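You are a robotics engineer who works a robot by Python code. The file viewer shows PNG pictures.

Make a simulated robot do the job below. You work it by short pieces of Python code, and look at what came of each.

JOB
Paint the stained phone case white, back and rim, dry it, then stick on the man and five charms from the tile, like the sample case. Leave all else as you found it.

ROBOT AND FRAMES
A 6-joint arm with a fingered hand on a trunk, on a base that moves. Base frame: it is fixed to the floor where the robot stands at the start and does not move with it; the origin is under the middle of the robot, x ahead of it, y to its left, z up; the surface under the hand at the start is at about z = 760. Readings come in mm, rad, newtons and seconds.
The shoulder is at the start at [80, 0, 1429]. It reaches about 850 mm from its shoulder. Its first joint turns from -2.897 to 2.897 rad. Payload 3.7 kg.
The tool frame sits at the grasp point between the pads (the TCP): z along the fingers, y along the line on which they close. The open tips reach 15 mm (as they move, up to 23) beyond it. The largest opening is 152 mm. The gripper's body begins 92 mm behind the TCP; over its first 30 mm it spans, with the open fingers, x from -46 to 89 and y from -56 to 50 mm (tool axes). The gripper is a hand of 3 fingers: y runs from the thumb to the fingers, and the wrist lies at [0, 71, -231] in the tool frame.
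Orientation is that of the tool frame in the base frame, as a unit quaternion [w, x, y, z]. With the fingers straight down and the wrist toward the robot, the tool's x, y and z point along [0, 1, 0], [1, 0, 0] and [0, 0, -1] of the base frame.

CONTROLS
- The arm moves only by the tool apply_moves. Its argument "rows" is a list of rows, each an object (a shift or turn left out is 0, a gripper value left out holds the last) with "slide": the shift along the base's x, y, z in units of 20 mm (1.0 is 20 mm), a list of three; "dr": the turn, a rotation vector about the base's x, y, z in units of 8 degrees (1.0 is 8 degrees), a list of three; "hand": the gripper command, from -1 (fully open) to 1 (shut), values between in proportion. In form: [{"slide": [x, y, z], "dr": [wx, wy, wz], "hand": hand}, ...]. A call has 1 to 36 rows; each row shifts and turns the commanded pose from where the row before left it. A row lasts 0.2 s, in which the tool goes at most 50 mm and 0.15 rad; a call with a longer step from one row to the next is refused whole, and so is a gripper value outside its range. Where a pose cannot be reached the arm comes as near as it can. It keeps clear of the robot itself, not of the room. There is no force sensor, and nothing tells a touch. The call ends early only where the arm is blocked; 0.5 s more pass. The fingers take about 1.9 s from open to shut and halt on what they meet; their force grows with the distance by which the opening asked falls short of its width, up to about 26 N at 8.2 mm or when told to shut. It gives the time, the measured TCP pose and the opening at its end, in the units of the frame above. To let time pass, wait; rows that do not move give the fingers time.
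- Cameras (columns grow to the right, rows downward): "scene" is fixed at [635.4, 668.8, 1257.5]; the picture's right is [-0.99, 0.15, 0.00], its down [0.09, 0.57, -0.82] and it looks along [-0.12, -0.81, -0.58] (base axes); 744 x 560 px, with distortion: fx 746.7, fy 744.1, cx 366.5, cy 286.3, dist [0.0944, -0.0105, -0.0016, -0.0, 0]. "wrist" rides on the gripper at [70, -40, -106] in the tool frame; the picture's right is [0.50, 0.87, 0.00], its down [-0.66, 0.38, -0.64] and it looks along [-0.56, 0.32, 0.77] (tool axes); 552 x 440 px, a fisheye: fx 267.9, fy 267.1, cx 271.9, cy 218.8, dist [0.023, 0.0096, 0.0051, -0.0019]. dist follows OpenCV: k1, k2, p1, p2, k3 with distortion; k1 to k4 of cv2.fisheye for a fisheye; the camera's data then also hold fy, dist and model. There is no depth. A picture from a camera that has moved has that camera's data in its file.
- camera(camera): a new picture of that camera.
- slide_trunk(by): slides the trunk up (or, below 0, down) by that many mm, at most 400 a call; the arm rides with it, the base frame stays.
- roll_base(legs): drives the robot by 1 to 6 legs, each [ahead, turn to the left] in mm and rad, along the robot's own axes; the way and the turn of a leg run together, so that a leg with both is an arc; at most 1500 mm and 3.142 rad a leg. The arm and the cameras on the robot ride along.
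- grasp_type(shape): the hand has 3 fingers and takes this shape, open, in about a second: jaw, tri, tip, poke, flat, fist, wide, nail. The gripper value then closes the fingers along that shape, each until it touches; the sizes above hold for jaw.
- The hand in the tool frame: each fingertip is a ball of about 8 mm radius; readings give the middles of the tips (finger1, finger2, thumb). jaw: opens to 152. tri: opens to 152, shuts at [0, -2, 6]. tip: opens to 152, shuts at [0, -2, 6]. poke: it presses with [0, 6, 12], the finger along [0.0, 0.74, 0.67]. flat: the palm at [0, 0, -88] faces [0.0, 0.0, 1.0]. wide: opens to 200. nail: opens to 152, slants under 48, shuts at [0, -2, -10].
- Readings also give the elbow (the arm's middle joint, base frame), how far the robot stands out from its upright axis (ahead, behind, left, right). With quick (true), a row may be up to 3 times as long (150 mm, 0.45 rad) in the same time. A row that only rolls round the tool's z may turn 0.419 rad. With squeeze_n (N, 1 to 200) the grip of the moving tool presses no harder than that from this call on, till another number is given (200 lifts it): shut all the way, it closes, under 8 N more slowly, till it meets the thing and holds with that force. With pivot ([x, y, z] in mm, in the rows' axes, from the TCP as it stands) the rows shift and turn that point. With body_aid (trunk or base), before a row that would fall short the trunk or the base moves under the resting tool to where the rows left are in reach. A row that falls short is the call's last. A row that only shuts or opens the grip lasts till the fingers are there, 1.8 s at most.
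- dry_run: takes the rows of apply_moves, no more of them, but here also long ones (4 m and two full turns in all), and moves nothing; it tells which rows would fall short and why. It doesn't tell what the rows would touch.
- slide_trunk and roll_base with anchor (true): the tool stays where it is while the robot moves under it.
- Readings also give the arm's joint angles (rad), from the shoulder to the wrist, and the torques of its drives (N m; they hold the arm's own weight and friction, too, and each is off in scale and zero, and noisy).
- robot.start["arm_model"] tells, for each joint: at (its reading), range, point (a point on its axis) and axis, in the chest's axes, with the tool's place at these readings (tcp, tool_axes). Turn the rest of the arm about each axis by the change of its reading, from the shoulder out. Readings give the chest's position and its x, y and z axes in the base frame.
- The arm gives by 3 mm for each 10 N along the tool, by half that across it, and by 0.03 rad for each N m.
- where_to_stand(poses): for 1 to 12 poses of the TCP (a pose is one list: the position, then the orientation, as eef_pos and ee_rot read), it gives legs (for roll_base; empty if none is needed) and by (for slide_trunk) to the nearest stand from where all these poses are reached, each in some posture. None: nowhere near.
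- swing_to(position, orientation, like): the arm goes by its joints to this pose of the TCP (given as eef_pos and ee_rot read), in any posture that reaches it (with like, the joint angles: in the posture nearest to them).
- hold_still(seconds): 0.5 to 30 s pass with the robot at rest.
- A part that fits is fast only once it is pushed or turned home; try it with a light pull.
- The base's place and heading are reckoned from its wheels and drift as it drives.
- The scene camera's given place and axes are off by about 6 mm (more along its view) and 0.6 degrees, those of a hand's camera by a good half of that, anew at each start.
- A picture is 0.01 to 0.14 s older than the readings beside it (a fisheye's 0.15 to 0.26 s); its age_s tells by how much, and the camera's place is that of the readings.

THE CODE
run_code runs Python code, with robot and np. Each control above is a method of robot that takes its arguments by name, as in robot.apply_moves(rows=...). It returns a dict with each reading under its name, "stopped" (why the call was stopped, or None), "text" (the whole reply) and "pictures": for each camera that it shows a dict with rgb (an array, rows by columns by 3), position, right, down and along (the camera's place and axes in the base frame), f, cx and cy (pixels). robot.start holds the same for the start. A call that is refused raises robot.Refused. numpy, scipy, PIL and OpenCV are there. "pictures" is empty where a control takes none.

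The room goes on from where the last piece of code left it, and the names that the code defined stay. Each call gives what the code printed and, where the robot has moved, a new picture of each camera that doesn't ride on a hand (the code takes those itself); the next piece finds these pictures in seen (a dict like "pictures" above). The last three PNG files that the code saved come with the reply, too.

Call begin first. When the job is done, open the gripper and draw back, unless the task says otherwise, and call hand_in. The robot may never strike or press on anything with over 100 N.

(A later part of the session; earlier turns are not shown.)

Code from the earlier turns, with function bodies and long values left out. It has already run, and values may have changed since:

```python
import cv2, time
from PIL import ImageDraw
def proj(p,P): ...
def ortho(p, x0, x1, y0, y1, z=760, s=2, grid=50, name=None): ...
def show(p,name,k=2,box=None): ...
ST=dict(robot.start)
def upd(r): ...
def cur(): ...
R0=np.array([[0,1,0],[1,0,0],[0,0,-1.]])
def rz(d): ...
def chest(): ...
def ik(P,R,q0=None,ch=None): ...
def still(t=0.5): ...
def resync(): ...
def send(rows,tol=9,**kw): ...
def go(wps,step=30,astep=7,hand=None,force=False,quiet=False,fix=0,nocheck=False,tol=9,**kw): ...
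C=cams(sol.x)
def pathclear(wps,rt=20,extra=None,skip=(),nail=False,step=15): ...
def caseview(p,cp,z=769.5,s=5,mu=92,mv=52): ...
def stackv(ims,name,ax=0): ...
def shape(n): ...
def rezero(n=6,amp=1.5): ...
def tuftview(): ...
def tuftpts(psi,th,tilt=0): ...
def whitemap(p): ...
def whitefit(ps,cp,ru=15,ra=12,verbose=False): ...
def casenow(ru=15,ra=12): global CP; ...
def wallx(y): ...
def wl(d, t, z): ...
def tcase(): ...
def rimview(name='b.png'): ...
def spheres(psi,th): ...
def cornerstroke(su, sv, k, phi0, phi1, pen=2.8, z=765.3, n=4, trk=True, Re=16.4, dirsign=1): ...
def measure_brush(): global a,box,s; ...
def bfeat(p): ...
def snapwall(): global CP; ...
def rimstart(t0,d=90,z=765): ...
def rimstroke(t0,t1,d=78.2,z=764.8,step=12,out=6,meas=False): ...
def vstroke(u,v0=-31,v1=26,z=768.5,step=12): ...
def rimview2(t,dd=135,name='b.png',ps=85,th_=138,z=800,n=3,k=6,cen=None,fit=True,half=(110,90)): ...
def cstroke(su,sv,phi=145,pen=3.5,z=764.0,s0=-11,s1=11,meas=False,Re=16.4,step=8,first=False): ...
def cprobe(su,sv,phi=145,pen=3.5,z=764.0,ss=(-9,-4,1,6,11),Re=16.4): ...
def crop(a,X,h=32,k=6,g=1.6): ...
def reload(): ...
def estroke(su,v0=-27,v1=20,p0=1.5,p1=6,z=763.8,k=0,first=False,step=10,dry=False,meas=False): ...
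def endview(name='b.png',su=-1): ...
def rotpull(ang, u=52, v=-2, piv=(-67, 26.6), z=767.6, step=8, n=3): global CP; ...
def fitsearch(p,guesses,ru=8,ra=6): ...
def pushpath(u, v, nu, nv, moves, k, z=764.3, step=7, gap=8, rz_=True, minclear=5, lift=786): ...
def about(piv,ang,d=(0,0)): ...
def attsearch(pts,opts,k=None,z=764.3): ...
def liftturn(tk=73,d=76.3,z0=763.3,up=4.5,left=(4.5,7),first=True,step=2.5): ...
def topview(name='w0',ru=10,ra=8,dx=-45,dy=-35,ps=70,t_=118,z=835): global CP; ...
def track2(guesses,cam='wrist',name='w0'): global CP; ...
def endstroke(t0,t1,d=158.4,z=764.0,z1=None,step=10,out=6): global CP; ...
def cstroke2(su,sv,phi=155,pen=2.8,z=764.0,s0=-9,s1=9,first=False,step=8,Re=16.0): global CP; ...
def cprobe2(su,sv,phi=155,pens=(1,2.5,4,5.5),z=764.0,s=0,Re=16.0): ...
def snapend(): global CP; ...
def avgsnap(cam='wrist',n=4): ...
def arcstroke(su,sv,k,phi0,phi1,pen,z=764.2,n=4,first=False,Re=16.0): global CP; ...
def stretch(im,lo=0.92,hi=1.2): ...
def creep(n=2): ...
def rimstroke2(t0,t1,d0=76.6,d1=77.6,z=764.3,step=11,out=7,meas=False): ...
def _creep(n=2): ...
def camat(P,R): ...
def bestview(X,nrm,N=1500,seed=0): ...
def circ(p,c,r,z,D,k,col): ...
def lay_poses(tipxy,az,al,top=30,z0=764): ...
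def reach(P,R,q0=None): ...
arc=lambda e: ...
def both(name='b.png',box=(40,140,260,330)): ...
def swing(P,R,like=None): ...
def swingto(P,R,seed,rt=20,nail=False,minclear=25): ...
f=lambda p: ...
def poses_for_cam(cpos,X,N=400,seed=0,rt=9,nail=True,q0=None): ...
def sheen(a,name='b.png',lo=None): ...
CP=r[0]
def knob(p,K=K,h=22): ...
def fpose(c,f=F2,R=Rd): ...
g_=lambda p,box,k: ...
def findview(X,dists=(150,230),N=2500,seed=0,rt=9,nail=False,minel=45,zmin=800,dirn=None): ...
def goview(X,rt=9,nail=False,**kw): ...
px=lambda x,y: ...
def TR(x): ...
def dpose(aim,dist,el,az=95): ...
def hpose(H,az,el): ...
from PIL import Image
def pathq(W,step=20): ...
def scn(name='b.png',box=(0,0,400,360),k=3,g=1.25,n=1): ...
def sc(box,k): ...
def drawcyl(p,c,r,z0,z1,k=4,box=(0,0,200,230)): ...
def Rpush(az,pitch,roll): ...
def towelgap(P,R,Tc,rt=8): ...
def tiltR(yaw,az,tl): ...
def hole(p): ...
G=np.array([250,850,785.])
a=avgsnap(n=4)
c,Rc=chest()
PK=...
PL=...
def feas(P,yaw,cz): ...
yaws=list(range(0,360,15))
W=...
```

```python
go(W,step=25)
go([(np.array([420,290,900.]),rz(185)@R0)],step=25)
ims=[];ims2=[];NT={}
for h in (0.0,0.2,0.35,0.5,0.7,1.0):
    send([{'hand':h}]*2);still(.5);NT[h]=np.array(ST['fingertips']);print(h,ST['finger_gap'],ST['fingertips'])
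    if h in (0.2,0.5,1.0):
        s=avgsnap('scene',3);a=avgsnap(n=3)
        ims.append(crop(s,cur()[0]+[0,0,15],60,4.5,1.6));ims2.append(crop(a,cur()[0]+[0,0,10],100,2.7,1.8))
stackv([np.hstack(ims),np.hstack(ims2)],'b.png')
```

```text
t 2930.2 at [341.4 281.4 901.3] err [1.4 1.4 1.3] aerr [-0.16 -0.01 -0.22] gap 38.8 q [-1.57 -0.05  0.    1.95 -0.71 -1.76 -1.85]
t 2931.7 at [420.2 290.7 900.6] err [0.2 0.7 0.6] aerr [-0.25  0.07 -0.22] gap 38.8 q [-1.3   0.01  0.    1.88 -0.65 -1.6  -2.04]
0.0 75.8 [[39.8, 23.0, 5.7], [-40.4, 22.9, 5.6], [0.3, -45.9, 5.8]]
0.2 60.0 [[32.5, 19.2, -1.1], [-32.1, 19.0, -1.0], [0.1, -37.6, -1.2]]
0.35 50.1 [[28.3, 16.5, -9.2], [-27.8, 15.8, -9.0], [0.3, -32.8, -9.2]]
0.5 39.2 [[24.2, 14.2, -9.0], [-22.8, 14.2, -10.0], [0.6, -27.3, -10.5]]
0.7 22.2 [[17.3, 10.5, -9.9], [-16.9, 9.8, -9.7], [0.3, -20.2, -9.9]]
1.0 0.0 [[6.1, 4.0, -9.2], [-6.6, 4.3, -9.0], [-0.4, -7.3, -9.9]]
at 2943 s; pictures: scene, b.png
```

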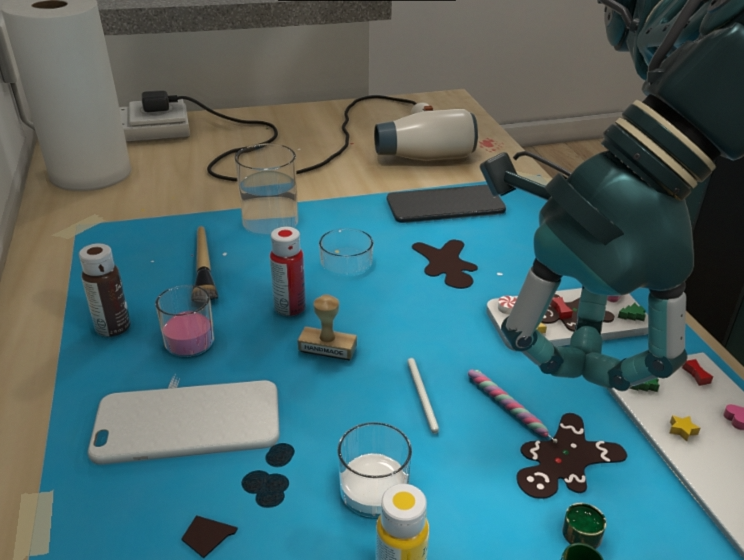

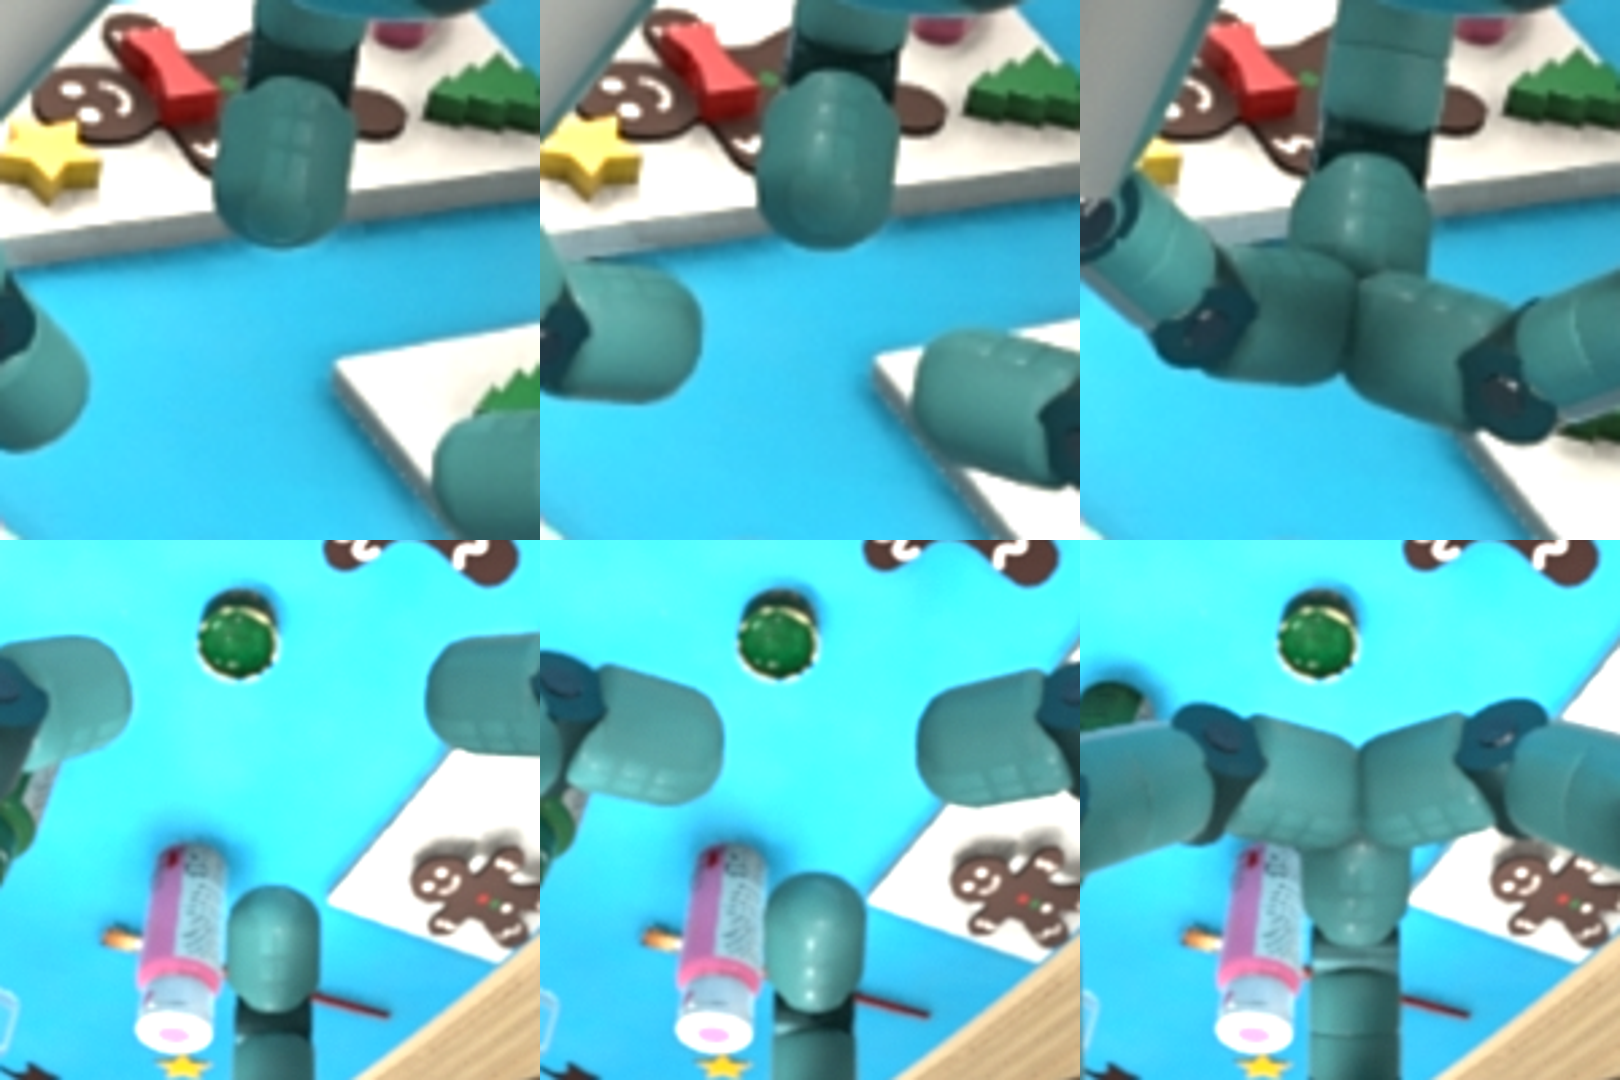

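```python
ks=('c0','c1','c2','c3','m11','m10','m4')
ims=[ortho(C[k],230,410,10,120,779,4,20) for k in ks[:4]]
stackv(ims,'a.png',1)
print(CP)
```

```text
[714.03 165.1   -1.01]
at 2943 s; pictures: a.png
```

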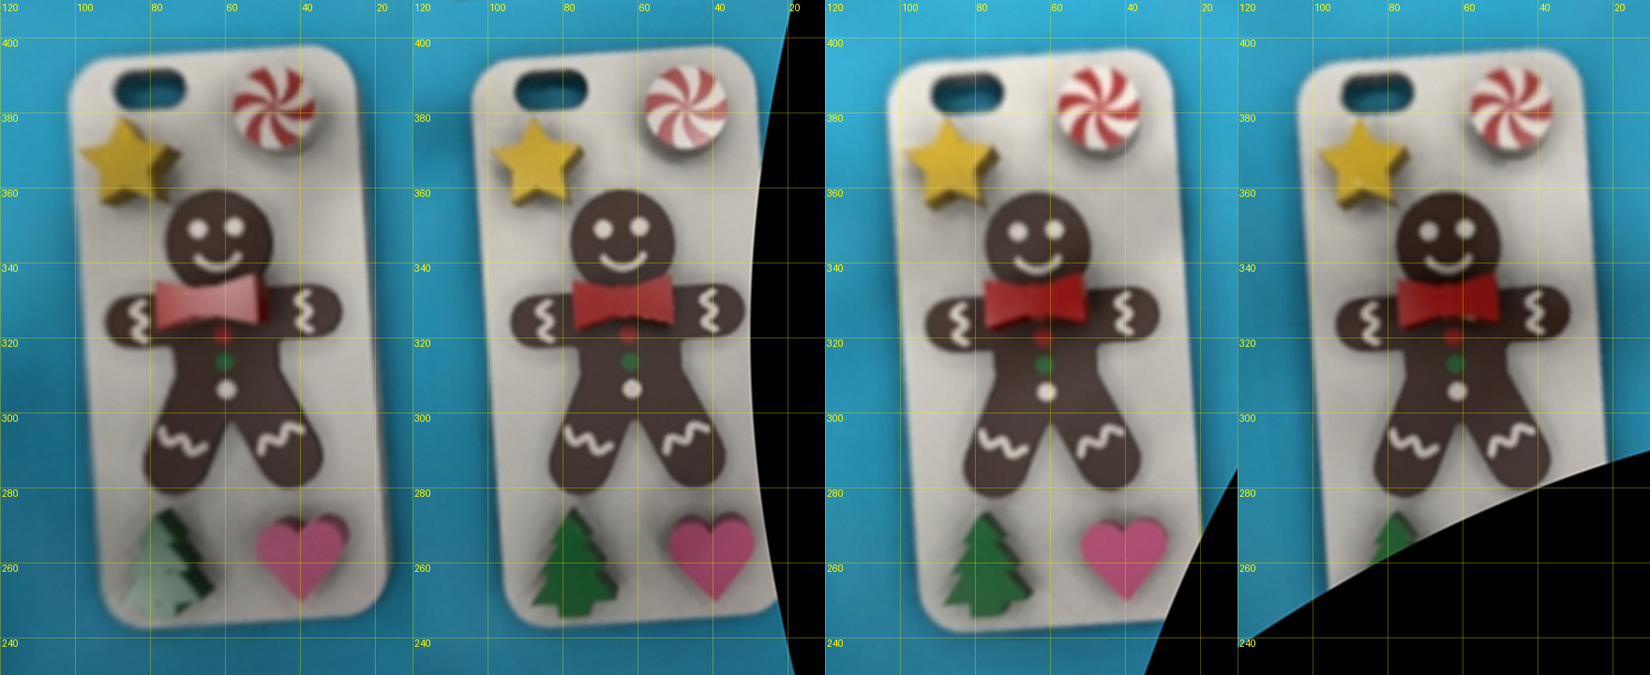

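```python
SC,qq=whitefit([C[k] for k in ('c0','c1','c2')],np.array([320.25,63.2,3.8]),3,3,True)
def gridim(im,s,mu,mv,g=10):
    I=Image.fromarray(im);D=ImageDraw.Draw(I,'RGBA')
    for u in range(-int(mu//g)*g,int(mu)+1,g):
        D.line([(0,(mu-u)*s),(I.width,(mu-u)*s)],fill=(255,255,0,110 if u==0 else 50));D.text((2,(mu-u)*s),'%d'%u,fill=(255,255,0,255))
    for v in range(-int(mv//g)*g,int(mv)+1,g):
        D.line([((mv-v)*s,0),((mv-v)*s,I.height)],fill=(255,255,0,110 if v==0 else 50));D.text(((mv-v)*s+2,2),'%d'%v,fill=(255,255,0,255))
    return np.array(I)
def bright(im,g=1.4): return np.clip(im.astype(float)*g,0,255).astype(np.uint8)
def cv(ks,cp,z,s=7,mu=85,mv=44): return np.mean([caseview(C[k],cp,z,s,mu,mv) for k in ks],0).astype(np.uint8)
stackv([gridim(bright(cv(('c1',),SC,z),1.3),7,85,44) for z in (772.7,778.7)]+[gridim(bright(cv(('c0',),SC,778.7),1.3),7,85,44)],'a.png',1)
```

```text
white [323.56  66.09   3.73] 0.41 131
at 2943 s; pictures: a.png
```

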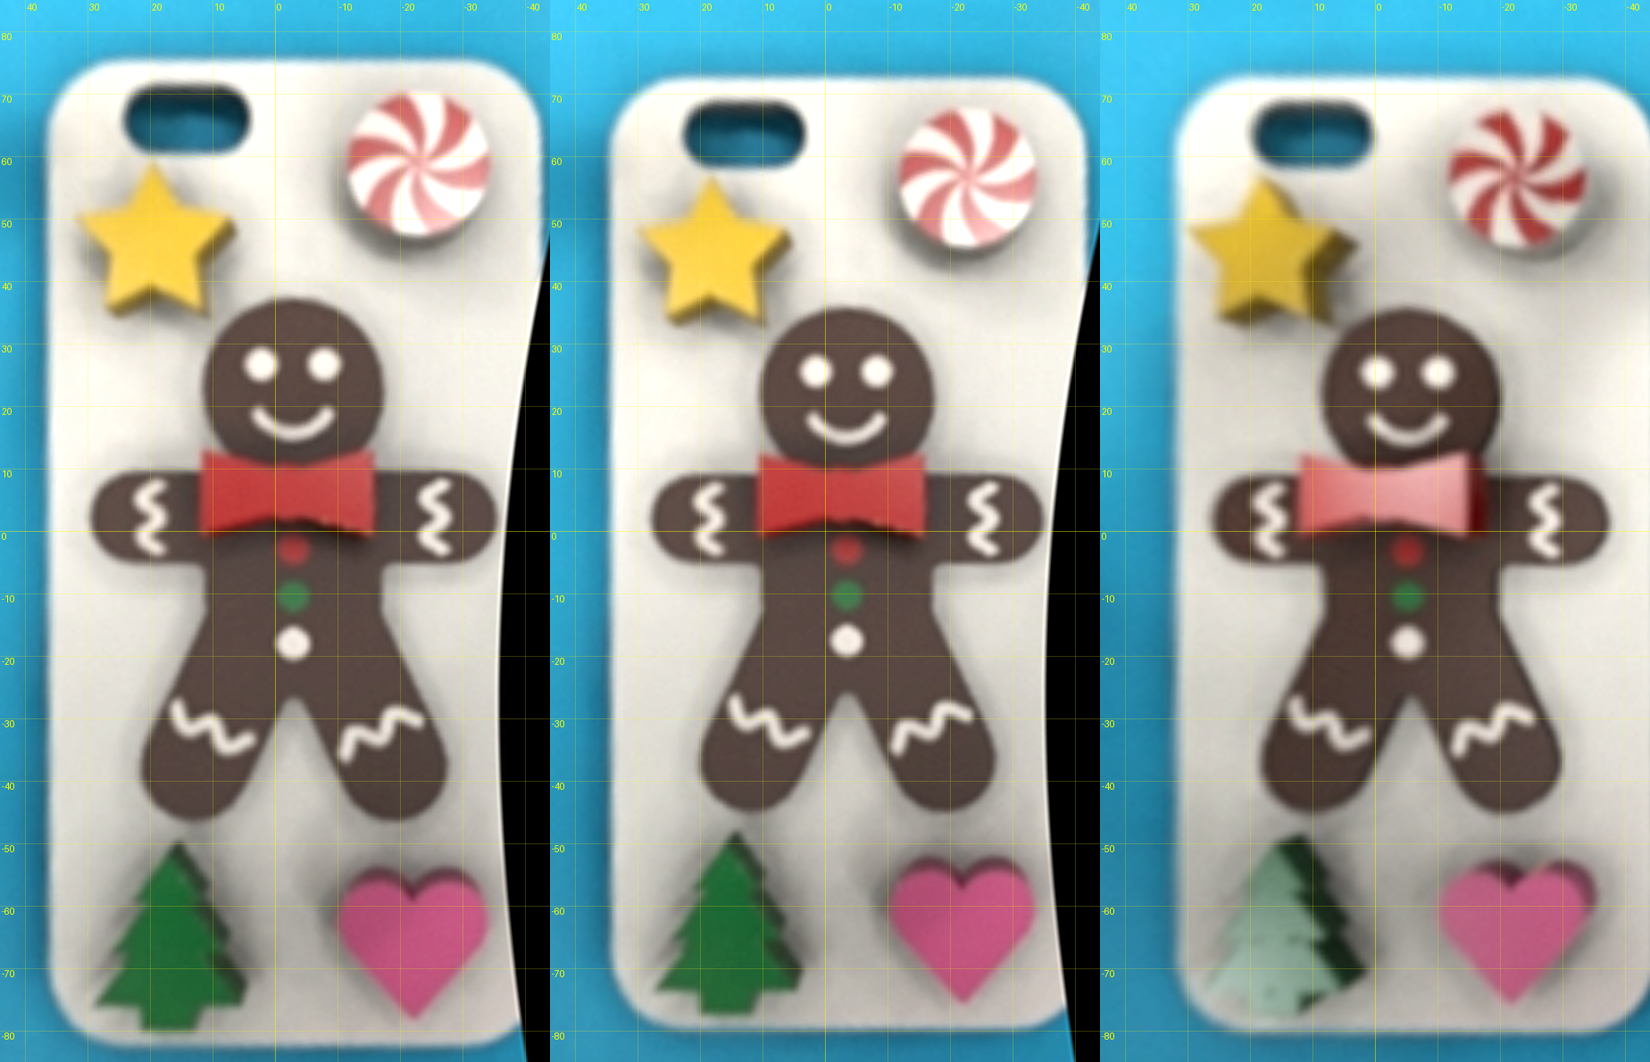

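```python
from scipy.optimize import minimize
def sym(h): h=np.array(h,float);return np.vstack([h,(h*[1,-1])[::-1]])
PO={}
t=np.radians(np.arange(10)*36);rr=np.where(np.arange(10)%2==0,12.6,6.1);PO['star']=np.c_[rr*np.cos(t),rr*np.sin(t)]
t=np.radians(np.linspace(-62,132,14));PO['heart']=sym([(6.2,0)]+[(3.4+6.1*np.cos(x),5.5+6.1*np.sin(x)) for x in t]+[(-12.2,0)])
PO['tree']=sym([(14.1,0),(5,5.6),(5,3),(-2.3,8.6),(-2.3,5.4),(-10.2,11.6),(-10.2,4.3),(-14.2,4.3)])
PO['bow']=sym([(4.4,0),(4.4,3.5),(6.5,13.2),(-6.5,13.2),(-4.4,3.5),(-4.4,0)])
t=np.radians(np.arange(0,360,15));PO['mint']=11.2*np.c_[np.cos(t),np.sin(t)]
TH=8.7
def cmask(rgb,kind):
    x=rgb.astype(float)+6;r,g,b=x[...,0],x[...,1],x[...,2];s=r+g+b
    f={'star':lambda:((np.minimum(r,g*1.25)-b)/s-0.05)/0.13,'heart':lambda:((r-g)/s-0.03)/0.14*(b>g*0.98),'tree':lambda:((g-np.maximum(r,b))/s-0.01)/0.09,
       'bow':lambda:((r-np.maximum(g,b))/s-0.10)/0.16,'mint':lambda:((r-np.maximum(g,b))/s-0.03)/0.15}[kind]()
    return np.clip(f,0,1)
def fmask(rgb):
    x=rgb.astype(float)+6;r,g,b=x[...,0],x[...,1],x[...,2];s=r+g+b
    return ((np.minimum(g,b)-r)/s>0.035)&(b<g*1.16)&(b>g*0.85)
def silh(p,kind,pose,zt,box,ss=4,th=None,F=None):
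    xy=PO[kind]@rz(pose[2])[:2,:2].T+pose[:2];th=TH if th is None else th
    im=np.zeros(((box[3]-box[1])*ss,(box[2]-box[0])*ss),np.uint8);U=[]
    for z in (zt,zt-th):
        X=np.c_[xy,np.full(len(xy),z)]
        if F is not None: X=X@F[1].T+F[0]
        U.append(np.round(((proj(p,X)-box[:2]+.5)*ss-.5)*16).astype(np.int32))
    cv2.fillPoly(im,[U[0]],255,cv2.LINE_8,4)
    if th:
        n=len(xy)
        for i in range(n): cv2.fillPoly(im,[np.array([U[0][i],U[0][(i+1)%n],U[1][(i+1)%n],U[1][i]])],255,cv2.LINE_8,4)
    im=cv2.resize(im,(box[2]-box[0],box[3]-box[1]),interpolation=cv2.INTER_AREA)/255.
    return cv2.GaussianBlur(im,(0,0),0.8),U[0]/16/ss
def pfit(ps,kind,pose,zt,F=None,hs=48,draw=True,occ=True,ra=(0,)):
    D=[]
    for p in ps:
        X=np.r_[pose[:2],zt];X=X if F is None else F[1]@X+F[0]
        u=proj(p,X);h=int(np.clip(24*268/np.linalg.norm(X-p['position']),20,hs+20));box=np.array([max(0,int(u[0])-h),max(0,int(u[1])-h),min(552,int(u[0])+h),min(440,int(u[1])+h)])
        c=p['rgb'][box[1]:box[3],box[0]:box[2]];w=(c.sum(2)>12)
        if occ: w=w&~(cv2.dilate(cv2.morphologyEx(fmask(c).astype(np.uint8),cv2.MORPH_OPEN,np.ones((3,3))),np.ones((3,3)))>0)
        D.append((p,box,cmask(c,kind),w,c))
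    if kind=='mint':
        def cost(x): return -sum((silh(p,kind,x,zt,b,th=0,F=F)[0]*m*w).sum() for p,b,m,w,c in D)
    else:
        def cost(x): return sum((((silh(p,kind,x,zt,b,F=F)[0]-m)*w)**2).sum() for p,b,m,w,c in D)
    best=None
    for da in ra:
        x0=np.array(pose,float)+[0,0,da]
        r=minimize(cost,x0,method='Nelder-Mead',options=dict(initial_simplex=x0+np.array([[0,0,0],[2.5,0,0],[0,2.5,0],[0,0,6.]]),xatol=0.08,fatol=0.05,maxfev=200))
        if best is None or r.fun<best.fun: best=r
    ims=[]
    if draw:
        for p,b,m,w,c in D:
            k=320/max(c.shape[:2]);I=Image.fromarray(bright(c,1.4)).resize((int(c.shape[1]*k),int(c.shape[0]*k)),Image.BICUBIC);J=Image.new('RGB',(320,320));J.paste(I)
            U=silh(p,kind,best.x,zt,b,F=F)[1]*k;ImageDraw.Draw(J).line([tuple(u) for u in np.vstack([U,U[:1]])],fill=(0,0,255));ims.append(np.array(J))
    return best.x,best.fun,ims
SC=np.array([320.25,63.2,3.75])
def tow(cp,uv): return np.r_[rz(cp[2])[:2,:2]@np.array(uv[:2],float)+cp[:2],cp[2]+(uv[2] if len(uv)>2 else 0)]
def toc(cp,x): return np.r_[rz(-cp[2])[:2,:2]@(np.array(x[:2])-cp[:2]),x[2]-cp[2]]
TG={'star':(47.4,21),'mint':(60,-19.9),'bow':(9,0),'tree':(-59.8,18.6),'heart':(-60,-19.2)}
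rows=[]
for k,uv in TG.items():
    x,f,ims=pfit([C['c1'],C['c2'],C['c0']],k,tow(SC,uv),781.7 if k=='bow' else 778.6);print(k,toc(SC,x),f);rows.append(np.vstack(ims))
stackv(rows,'a.png',1)
```

```text
star [48.29 21.18  0.34] 166.9502770317733
mint [ 59.96 -20.24   3.62] -1025.7904154661078
bow [ 8.81 -0.2  -0.01] 490.42112975404245
tree [-60.07  19.18  -0.13] 266.0981979799358
heart [-60.87 -19.23   0.28] 21.70604291533121
at 2943 s; pictures: a.png
```

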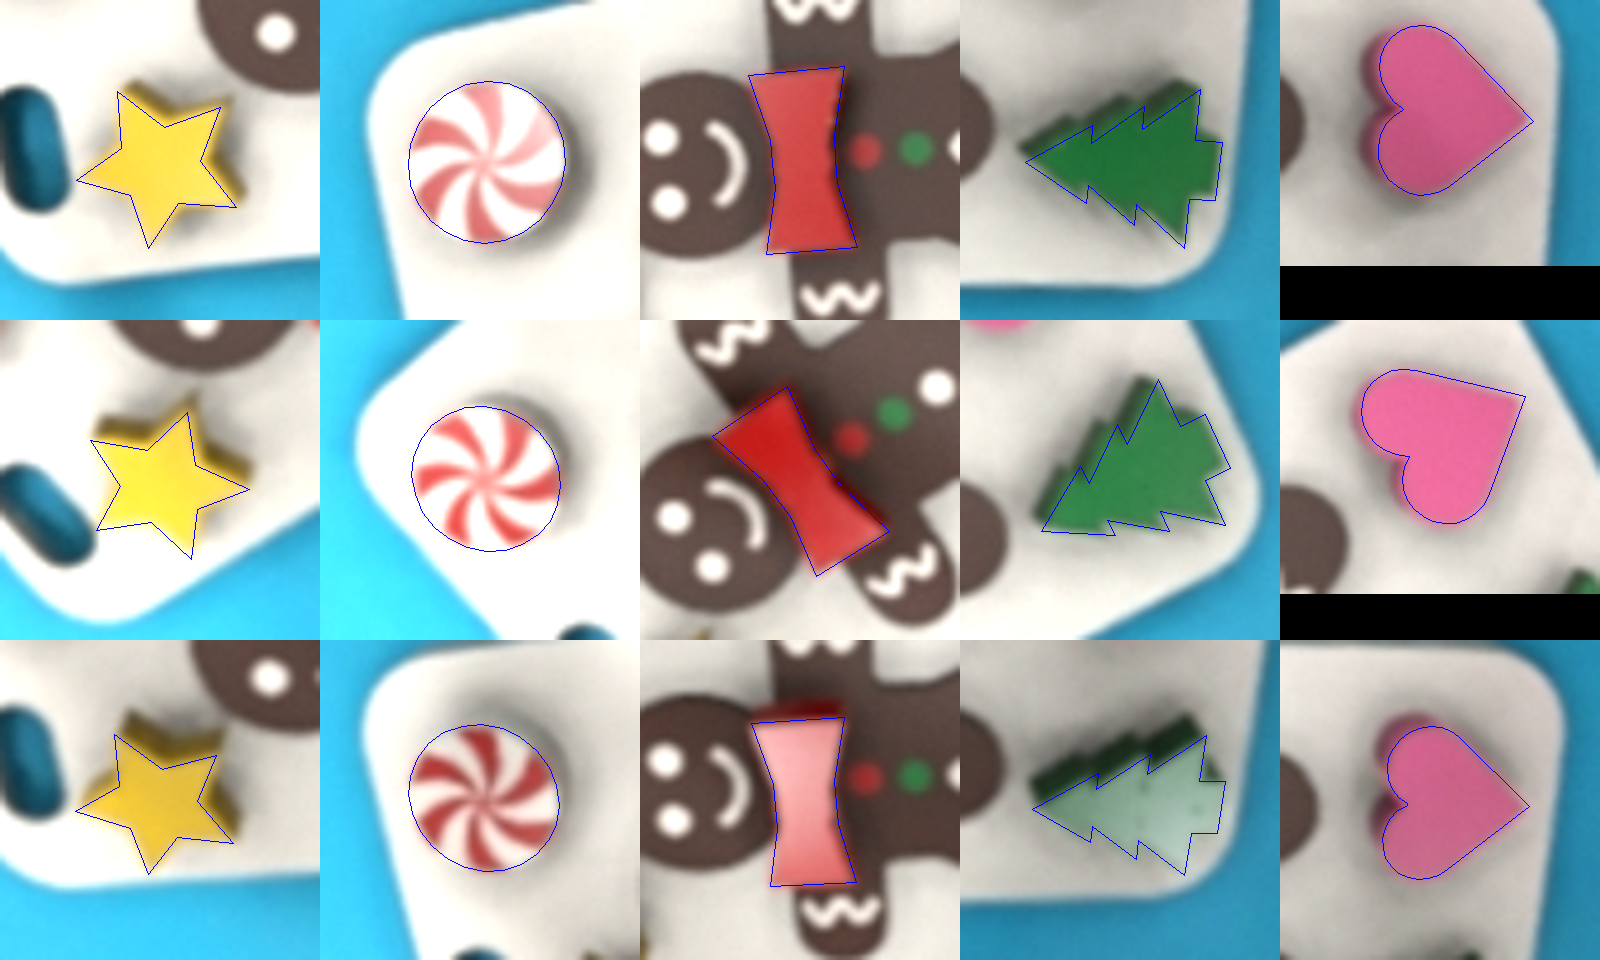

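```python
TG={'star':(48.2,21.1),'mint':(60,-20.2),'bow':(8.8,0),'tree':(-60,19.1),'heart':(-60.8,-19.2),'man':(0,0)}
go([(np.array([330,260,915.]),rz(185)@R0)],step=25,quiet=True)
shape('tri')
V=[((255,240,850),190),((225,290,850),190),((215,360,850),190),((205,410,850),185),((240,400,850),165)]
for i,(P,y) in enumerate(V):
    w=[(np.array(P,float),rz(y)@R0)];pc=pathclear(w,84);print(pc)
    assert pc[0][0]>12 and pc[1]<0.5
    go(w,step=20,quiet=True);still();C['t%d'%i]=avgsnap(n=3)
stackv([np.hstack([bright(C['t%d'%i]['rgb']) for i in (0,1,2)]),np.hstack([bright(C['t%d'%i]['rgb']) for i in (3,4,4)])],'a.png')
```

```text
tri 142.6 [[71.1, 40.8, 5.7], [-68.8, 38.8, 7.5], [-0.4, -80.8, 6.7]]
((np.float64(94.6), 'cap', 21, array([266., 243., 859.])), np.float64(0.0), array([-1.93, -0.16,  0.  ,  1.86, -0.7 , -1.79, -1.52]))
((np.float64(92.0), 'cap', 21, array([240., 265., 850.])), np.float64(0.0), array([-1.96,  0.01,  0.  ,  1.69, -0.7 , -1.8 , -1.49]))
((np.float64(47.0), 'pinkb', 21, array([215., 360., 850.])), np.float64(0.0), array([-1.92,  0.21,  0.  ,  1.42, -0.7 , -1.73, -1.48]))
((np.float64(33.0), 'pinkb', 21, array([205., 410., 850.])), np.float64(0.0), array([-1.9 ,  0.4 ,  0.  ,  1.15, -0.68, -1.7 , -1.37]))
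((np.float64(25.3), 'pinkb', 21, array([226., 404., 850.])), np.float64(0.0), array([-1.8 ,  0.42,  0.  ,  1.11, -0.63, -1.84, -1.15]))
at 2954 s; pictures: scene, a.png
```

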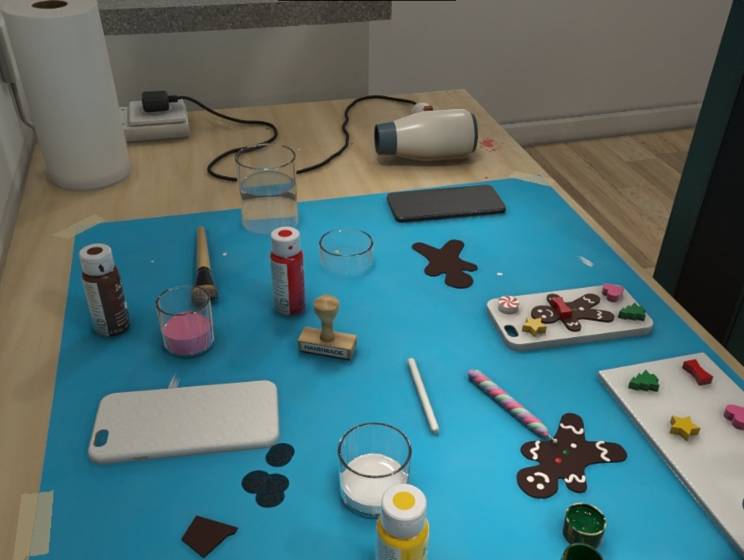

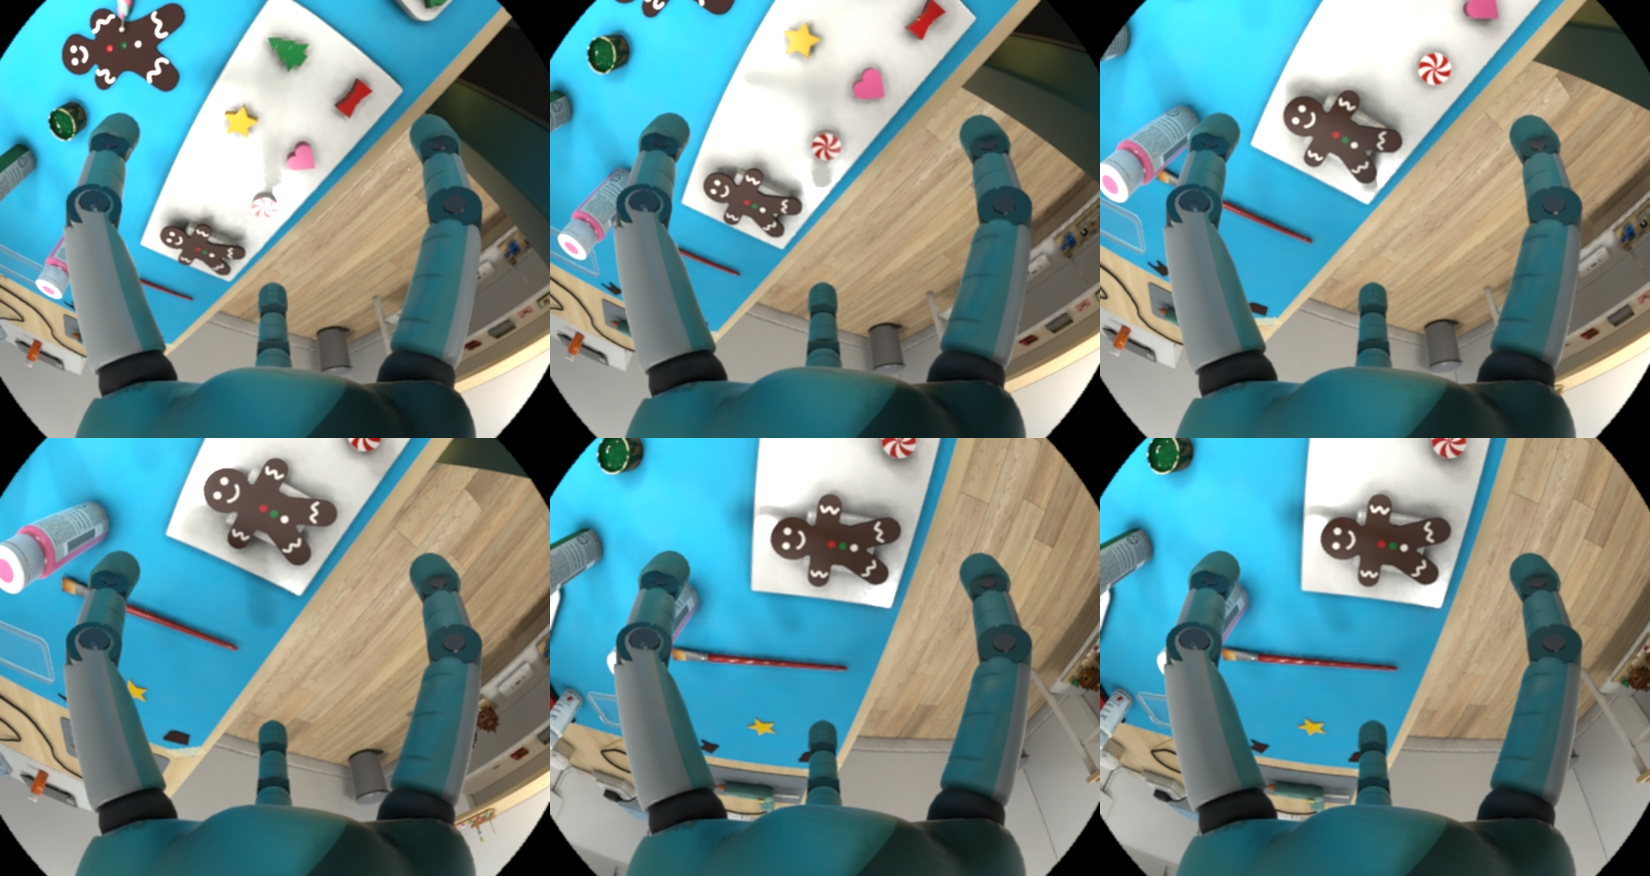

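```python
MS=2.5;mu_=np.arange(-48,46,1/MS);mv_=np.arange(-38,38,1/MS);MU,MV=np.meshgrid(mu_,mv_,indexing='ij')
def brownness(rgb):
    x=rgb.astype(float)+4;L=x.mean(-1);return L
def mview(p,pose,z,F=None):
    XY=np.stack([MU,MV],-1)@rz(pose[2])[:2,:2].T+pose[:2];X=np.concatenate([XY,np.full(MU.shape+(1,),z)],-1)
    if F is not None: X=X@F[1].T+F[0]
    uv=proj(p,X).astype(np.float32);return cv2.remap(p['rgb'],uv[...,0],uv[...,1],cv2.INTER_LINEAR)
MT=np.mean([mview(C[k],SC,772.8) for k in ('c1','c2','c3')],0)
Lg=MT.mean(2);MTn=np.clip((Lg-55)/100,0,1)
body=(Lg<95).astype(np.uint8);n,l,st,ce=cv2.connectedComponentsWithStats(body);i=l[np.abs(mu_+10).argmin(),np.abs(mv_-8).argmin()]
from scipy.ndimage import binary_fill_holes,distance_transform_edt
MB=binary_fill_holes(l==i);MW=(distance_transform_edt(~MB)<1.8*MS)&~((MU>0.5)&(MU<17.5)&(np.abs(MV)<15.5))
MIN=(distance_transform_edt(MB)>1.0*MS)&MW
def mcost(p,pose,z,F=None,inner=False):
    im=mview(p,pose,z,F);w=(MIN if inner else MW)&(im.sum(2)>10)&~fmask(im)
    a=im.mean(2)[w];b=MTn[w];return 1-np.corrcoef(np.minimum(a,np.percentile(a,97)),b)[0,1]
def mfit(ps,pose,z,F=None,fz=True,inner=True):
    x0=np.r_[pose,z]
    f=lambda x:np.mean([mcost(p,x[:3],x[3] if fz else z,F,inner) for p in ps])
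    r=minimize(f,x0,method='Nelder-Mead',options=dict(initial_simplex=x0+np.vstack([np.zeros(4),np.diag([1.5,1.5,2.5,1.5])]),xatol=0.05,fatol=1e-4,maxfev=400));return r.x,r.fun
ps=[C[k] for k in ('t1','t2','t3','t4','m7','m8','m9')]
x,f=mfit(ps,np.array([238.,367,5.5]),783,inner=False);x,f=mfit(ps,x[:3],x[3]);print(x,f);MAN=x
for p in ps: print(mfit([p],x[:3],x[3],fz=False))
print('sample',mfit([C[k] for k in ('c0','c1','c2','c3','m5','m11','m10')],SC,772.8))
stackv([bright(MT[::-1,::-1]*MW[::-1,::-1,None]).repeat(2,0).repeat(2,1)]+[bright(mview(p,x[:3],x[3])[::-1,::-1]).repeat(2,0).repeat(2,1) for p in ps[1:4]],'a.png',1)
PC={'star':(285,240,6),'tree':(292,183,6),'mint':(223,287,6),'heart':(231,233,6),'bow':(237,175,6)};rows=[]
for k in PC:
    x,f,ims=pfit([C['t0'],C['t1'],C['m10']],k,np.array(PC[k],float),776.7);PC[k]=x;print(k,x,f);rows.append(np.vstack(ims))
stackv(rows,'b.png',1)
```

```text
[242.63 365.89   6.97 782.87] 0.1391686230546003
(array([242.87, 368.23,   6.89, 781.99]), np.float64(0.0495030246639897))
(array([242.56, 365.89,   6.85, 783.36]), np.float64(0.05260143636035075))
(array([242.69, 366.09,   6.94, 783.34]), np.float64(0.04427748011917643))
(array([241.83, 365.51,   7.02, 784.77]), np.float64(0.03853493153969578))
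(array([242.81, 365.73,   6.85, 783.78]), np.float64(0.042465067565410575))
(array([242.83, 365.59,   6.96, 784.09]), np.float64(0.03978700205625196))
(array([242.85, 365.56,   6.96, 784.03]), np.float64(0.09168786125923867))
Traceback (most recent call last):
  File "code357", line 24, in <module>
    print('sample',mfit([C[k] for k in ('c0','c1','c2','c3','m5','m11','m10')],SC,772.8))
                   ~~~~^^^^^^^^^^^^^^^^^^^^^^^^^^^^^^^^^^^^^^^^^^^^^^^^^^^^^^^^^^^^^^^^^
  File "code357", line 20, in mfit
    r=minimize(f,x0,method='Nelder-Mead',options=dict(initial_simplex=x0+np.vstack([np.zeros(4),np.diag([1.5,1.5,2.5,1.5])]),xatol=0.05,fatol=1e-4,maxfev=400));return r.x,r.fun
  File "code357", line 19, in <lambda>
    f=lambda x:np.mean([mcost(p,x[:3],x[3] if fz else z,F,inner) for p in ps])
                        ~~~~~^^^^^^^^^^^^^^^^^^^^^^^^^^^^^^^^^^^
  File "code357", line 16, in mcost
    a=im.mean(2)[w];b=MTn[w];return 1-np.corrcoef(np.minimum(a,np.percentile(a,97)),b)[0,1]
                                                               ~~~~~~~~~~~~~^^^^^^
IndexError: index -1 is out of bounds for axis 0 with size 0
at 2954 s; pictures: none, as the robot has not moved
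```

```python
x=MAN
print('sample',mfit([C[k] for k in ('c0','c1','c2','c3','m5','m11')],SC,772.8))
stackv([bright(MT[::-1,::-1]*MW[::-1,::-1,None]).repeat(2,0).repeat(2,1)]+[bright(mview(p,x[:3],x[3])[::-1,::-1]).repeat(2,0).repeat(2,1) for p in ps[1:4]],'a.png',1)
PC={'star':(285,240,6),'tree':(292,183,6),'mint':(223,287,6),'heart':(231,233,6),'bow':(237,175,6)};rows=[]
for k in PC:
    x,f,ims=pfit([C['t0'],C['t1'],C['m10']],k,np.array(PC[k],float),776.7);PC[k]=x;print(k,x,f);rows.append(np.vstack(ims))
stackv(rows,'b.png',1)
```

```text
sample (array([320.22,  63.07,   3.71, 773.4 ]), np.float64(0.040032846917924914))
star [285.05 240.51   7.02] 105.50507184210973
tree [294.34 180.41   6.75] 348.9575323967888
mint [223.3  288.74   5.99] -505.85844143008063
heart [229.83 233.88   6.62] 83.42492928829837
bow [236.27 173.61   7.88] 239.98459097269537
at 2954 s; pictures: a.png, b.png
```

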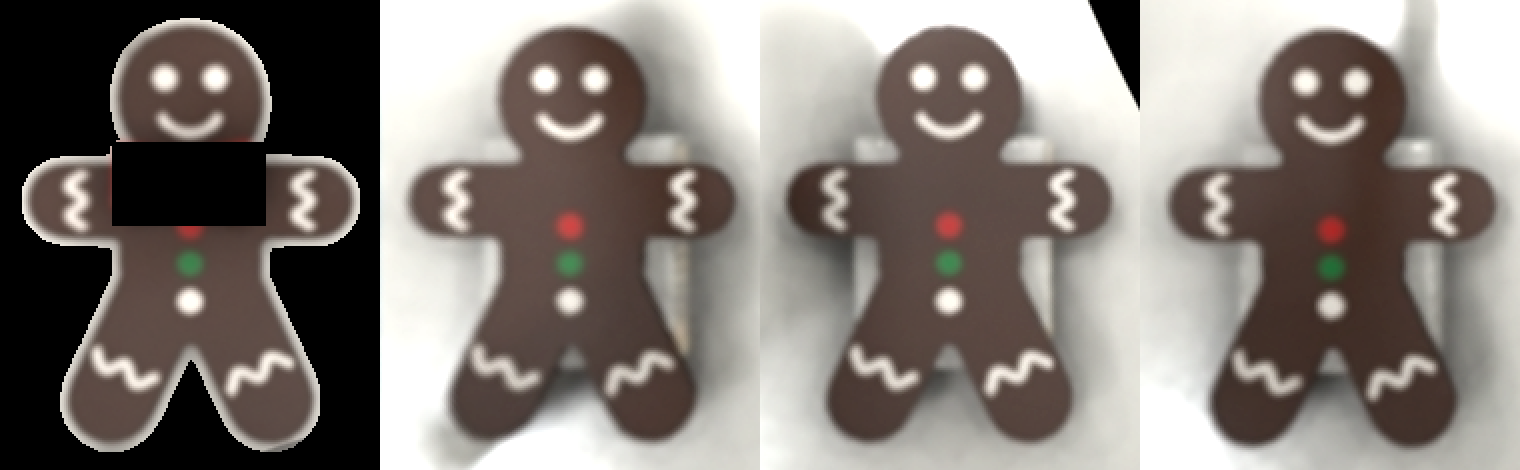

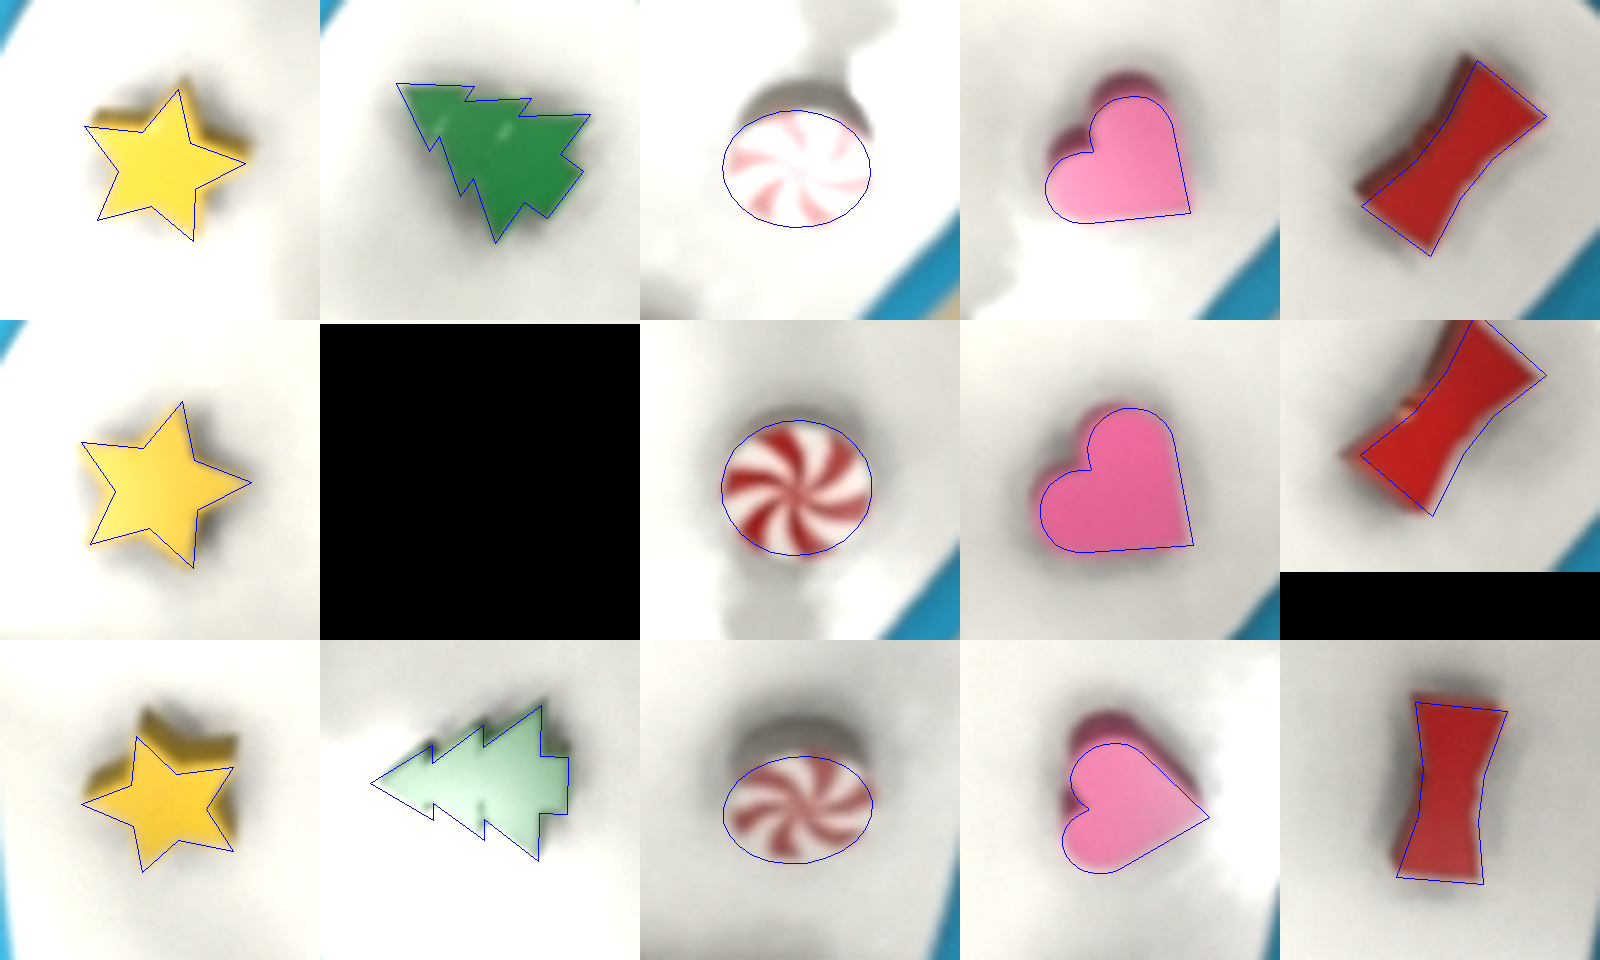

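```python
MAN=np.array([242.6,365.8,6.95,782.5])
def zd(y): return rz(y)@R0
PM=np.r_[tow(MAN[:3],(-4,0))[:2],790.5];RM=zd(MAN[2]+120)
c,Rc=chest()
for cz in (1424,1450,1472):
    o=[]
    for z in (790,820,850,880):
        q,e=ik(np.r_[PM[:2],z],RM,[-1.7,0.4,0,1.1,-0.5,-1.8,-0.6],(np.array([c[0],c[1],cz]),Rc));o.append((z,round(e,1),q[[3,5,6]].round(2).tolist()))
    print(cz,o)
PP=np.array([711,165,780.]);RP=zd(118)
for cz in (1340,1370,1400):
    o=[]
    for z in (780,820,860,900):
        q,e=ik(np.r_[PP[:2],z],RP,[-.4,0.4,0,1.1,-0.5,-1.8,-1.6],(np.array([c[0],c[1],cz]),Rc));o.append((z,round(e,1),q[[3,5,6]].round(2).tolist()))
    print(cz,o)
```

```text
1424 [(790, np.float64(0.0), [0.74, -1.86, -0.46]), (820, np.float64(2.0), [0.94, -2.01, -0.52]), (850, np.float64(26.6), [0.87, -2.01, -0.55]), (880, np.float64(47.2), [0.53, -2.01, -0.51])]
1450 [(790, np.float64(0.0), [0.31, -1.6, -0.38]), (820, np.float64(0.0), [0.77, -1.88, -0.47]), (850, np.float64(5.3), [0.94, -2.01, -0.52]), (880, np.float64(29.7), [0.84, -2.01, -0.55])]
1472 [(790, np.float64(10.8), [0.24, -1.49, -0.36]), (820, np.float64(0.0), [0.52, -1.72, -0.42]), (850, np.float64(0.0), [0.84, -1.93, -0.49]), (880, np.float64(11.9), [0.93, -2.01, -0.53])]
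1340 [(780, np.float64(0.0), [0.93, -1.52, -1.5]), (820, np.float64(0.0), [1.12, -1.65, -1.61]), (860, np.float64(0.0), [1.27, -1.76, -1.71]), (900, np.float64(0.0), [1.38, -1.86, -1.8])]
1370 [(780, np.float64(0.0), [0.72, -1.4, -1.39]), (820, np.float64(0.0), [0.98, -1.55, -1.53]), (860, np.float64(0.0), [1.16, -1.68, -1.63]), (900, np.float64(0.0), [1.3, -1.79, -1.73])]
1400 [(780, np.float64(0.8), [0.24, -1.16, -1.17]), (820, np.float64(0.0), [0.8, -1.44, -1.43]), (860, np.float64(0.0), [1.03, -1.59, -1.56]), (900, np.float64(0.0), [1.2, -1.71, -1.66])]
at 2954 s; pictures: none, as the robot has not moved
```

```python
send([{'hand':-0.36}]*2,squeeze_n=6)
r=upd(robot.slide_trunk(by=14));resync();print(cur()[0],chest()[0],ST['finger_gap'])
W=[(np.r_[PM[:2],845],zd(150)),(np.r_[PM[:2],822],RM)]
print(pathclear(W,60))
go(W,step=10,astep=5);rezero(4);go([(np.r_[PM[:2],812],RM)],step=5,fix=1)
still();a=avgsnap(n=3);x,f=mfit([a],MAN[:3],MAN[3],fz=False);print(x,f);x2,f=mfit([a],MAN[:3],MAN[3]);print(x2,f)
show(a,'a.png',2.4)
```

```text
[240.4 399.2 863.7] [ 190.2   -0.3 1437.8] 104.0
((np.float64(47.2), 'pinkb', 20, array([240., 391., 859.])), np.float64(0.0), array([-1.75,  0.46,  0.  ,  0.88, -0.32, -1.96, -0.5 ]))
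t 2959.2 at [239.5 364.8 822.3] err [ 0.87 -0.52  0.3 ] aerr [-0.07 -0.15 -0.59] gap 104.0 q [-1.74  0.46  0.    0.87 -0.32 -1.96 -0.49]
rezero [ 1.   -0.02  0.72] [-0.04 -0.07 -0.48] sd [0.49 0.35 0.79]
t 2962.3 at [238.4 365.7 812.2] err [-0.23  0.38  0.2 ] aerr [-0.15  0.07  0.14] gap 104.0 q [-1.75  0.48  0.    0.79 -0.31 -1.9  -0.48]
[244.06 367.14   6.86 781.74] 0.052412782755805076
[243.78 366.56   6.86 783.55] 0.0480231271845426
at 2963 s; pictures: scene, a.png
```

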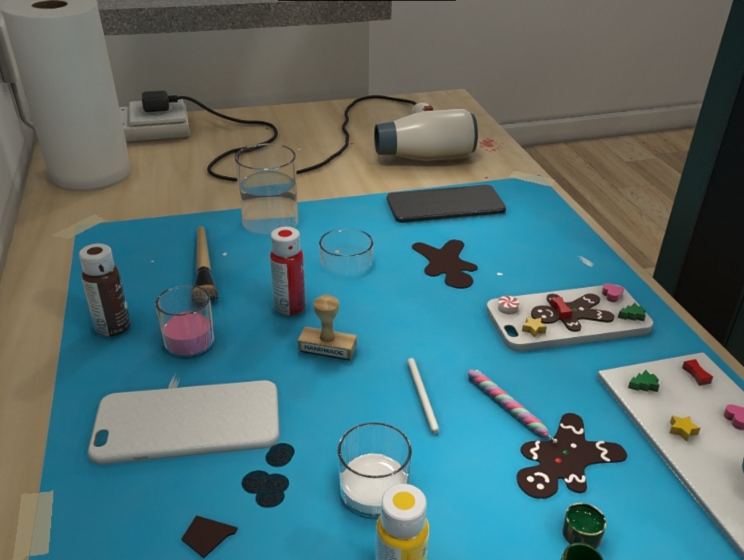

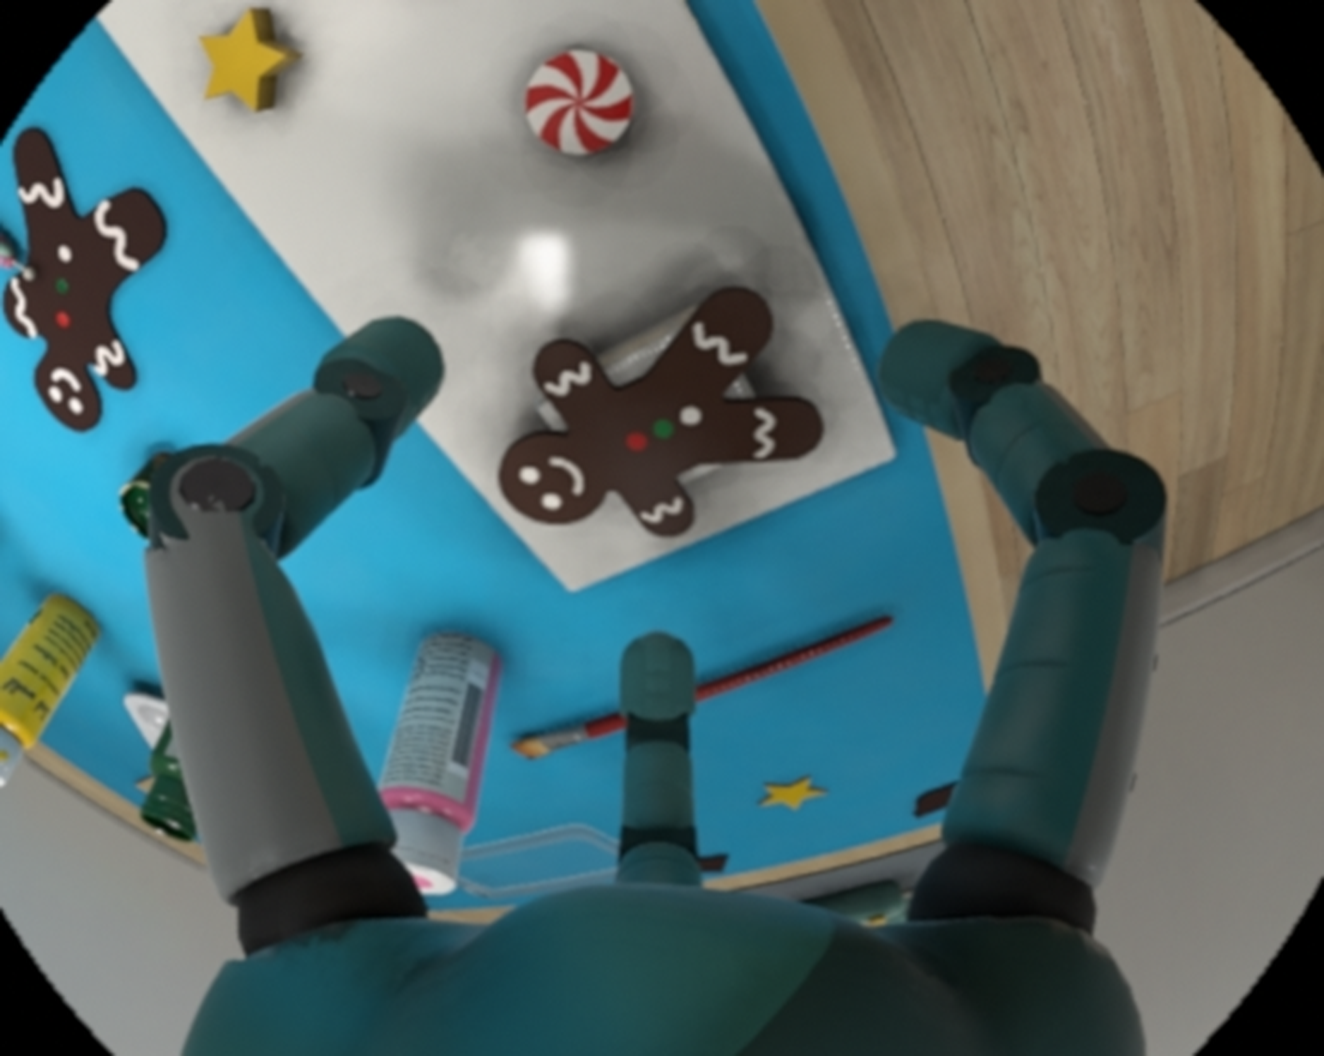

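```python
MAN=np.array([243.5,366.3,6.9,783.0]);PM=np.r_[tow(MAN[:3],(-4,0))[:2],790.3]
go([(PM,RM)],step=4,fix=1)
send([{'hand':-0.08}]*2);still();a=avgsnap(n=3);print(ST['fingertips'],cur()[0])
def toolF(a): return (a['tcp'][0],a['tcp'][1])
x2,f=mfit([a],MAN[:3],MAN[3]);print(x2,f,'tool',a['tcp'][1].T@(np.r_[x2[:2],x2[3]]-a['tcp'][0]))
stackv([crop(a,np.r_[PM[:2],783],130,5,1.6)],'a.png')
```

```text
t 2964.9 at [240.4 364.1 788.3] err [ 0.87 -1.72 -2.  ] aerr [-0.15  0.07  0.14] gap 104.0 q [-1.74  0.55  0.    0.57 -0.3  -1.75 -0.43]
[[43.0, 24.8, 6.1], [-42.9, 25.0, 5.5], [-0.3, -48.4, 6.4]] [240.4 364.4 788.5]
[243.46 365.51   6.86 783.09] 0.045173684504098865 tool [-3.12 -0.95  5.4 ]
at 2967 s; pictures: scene, a.png
```

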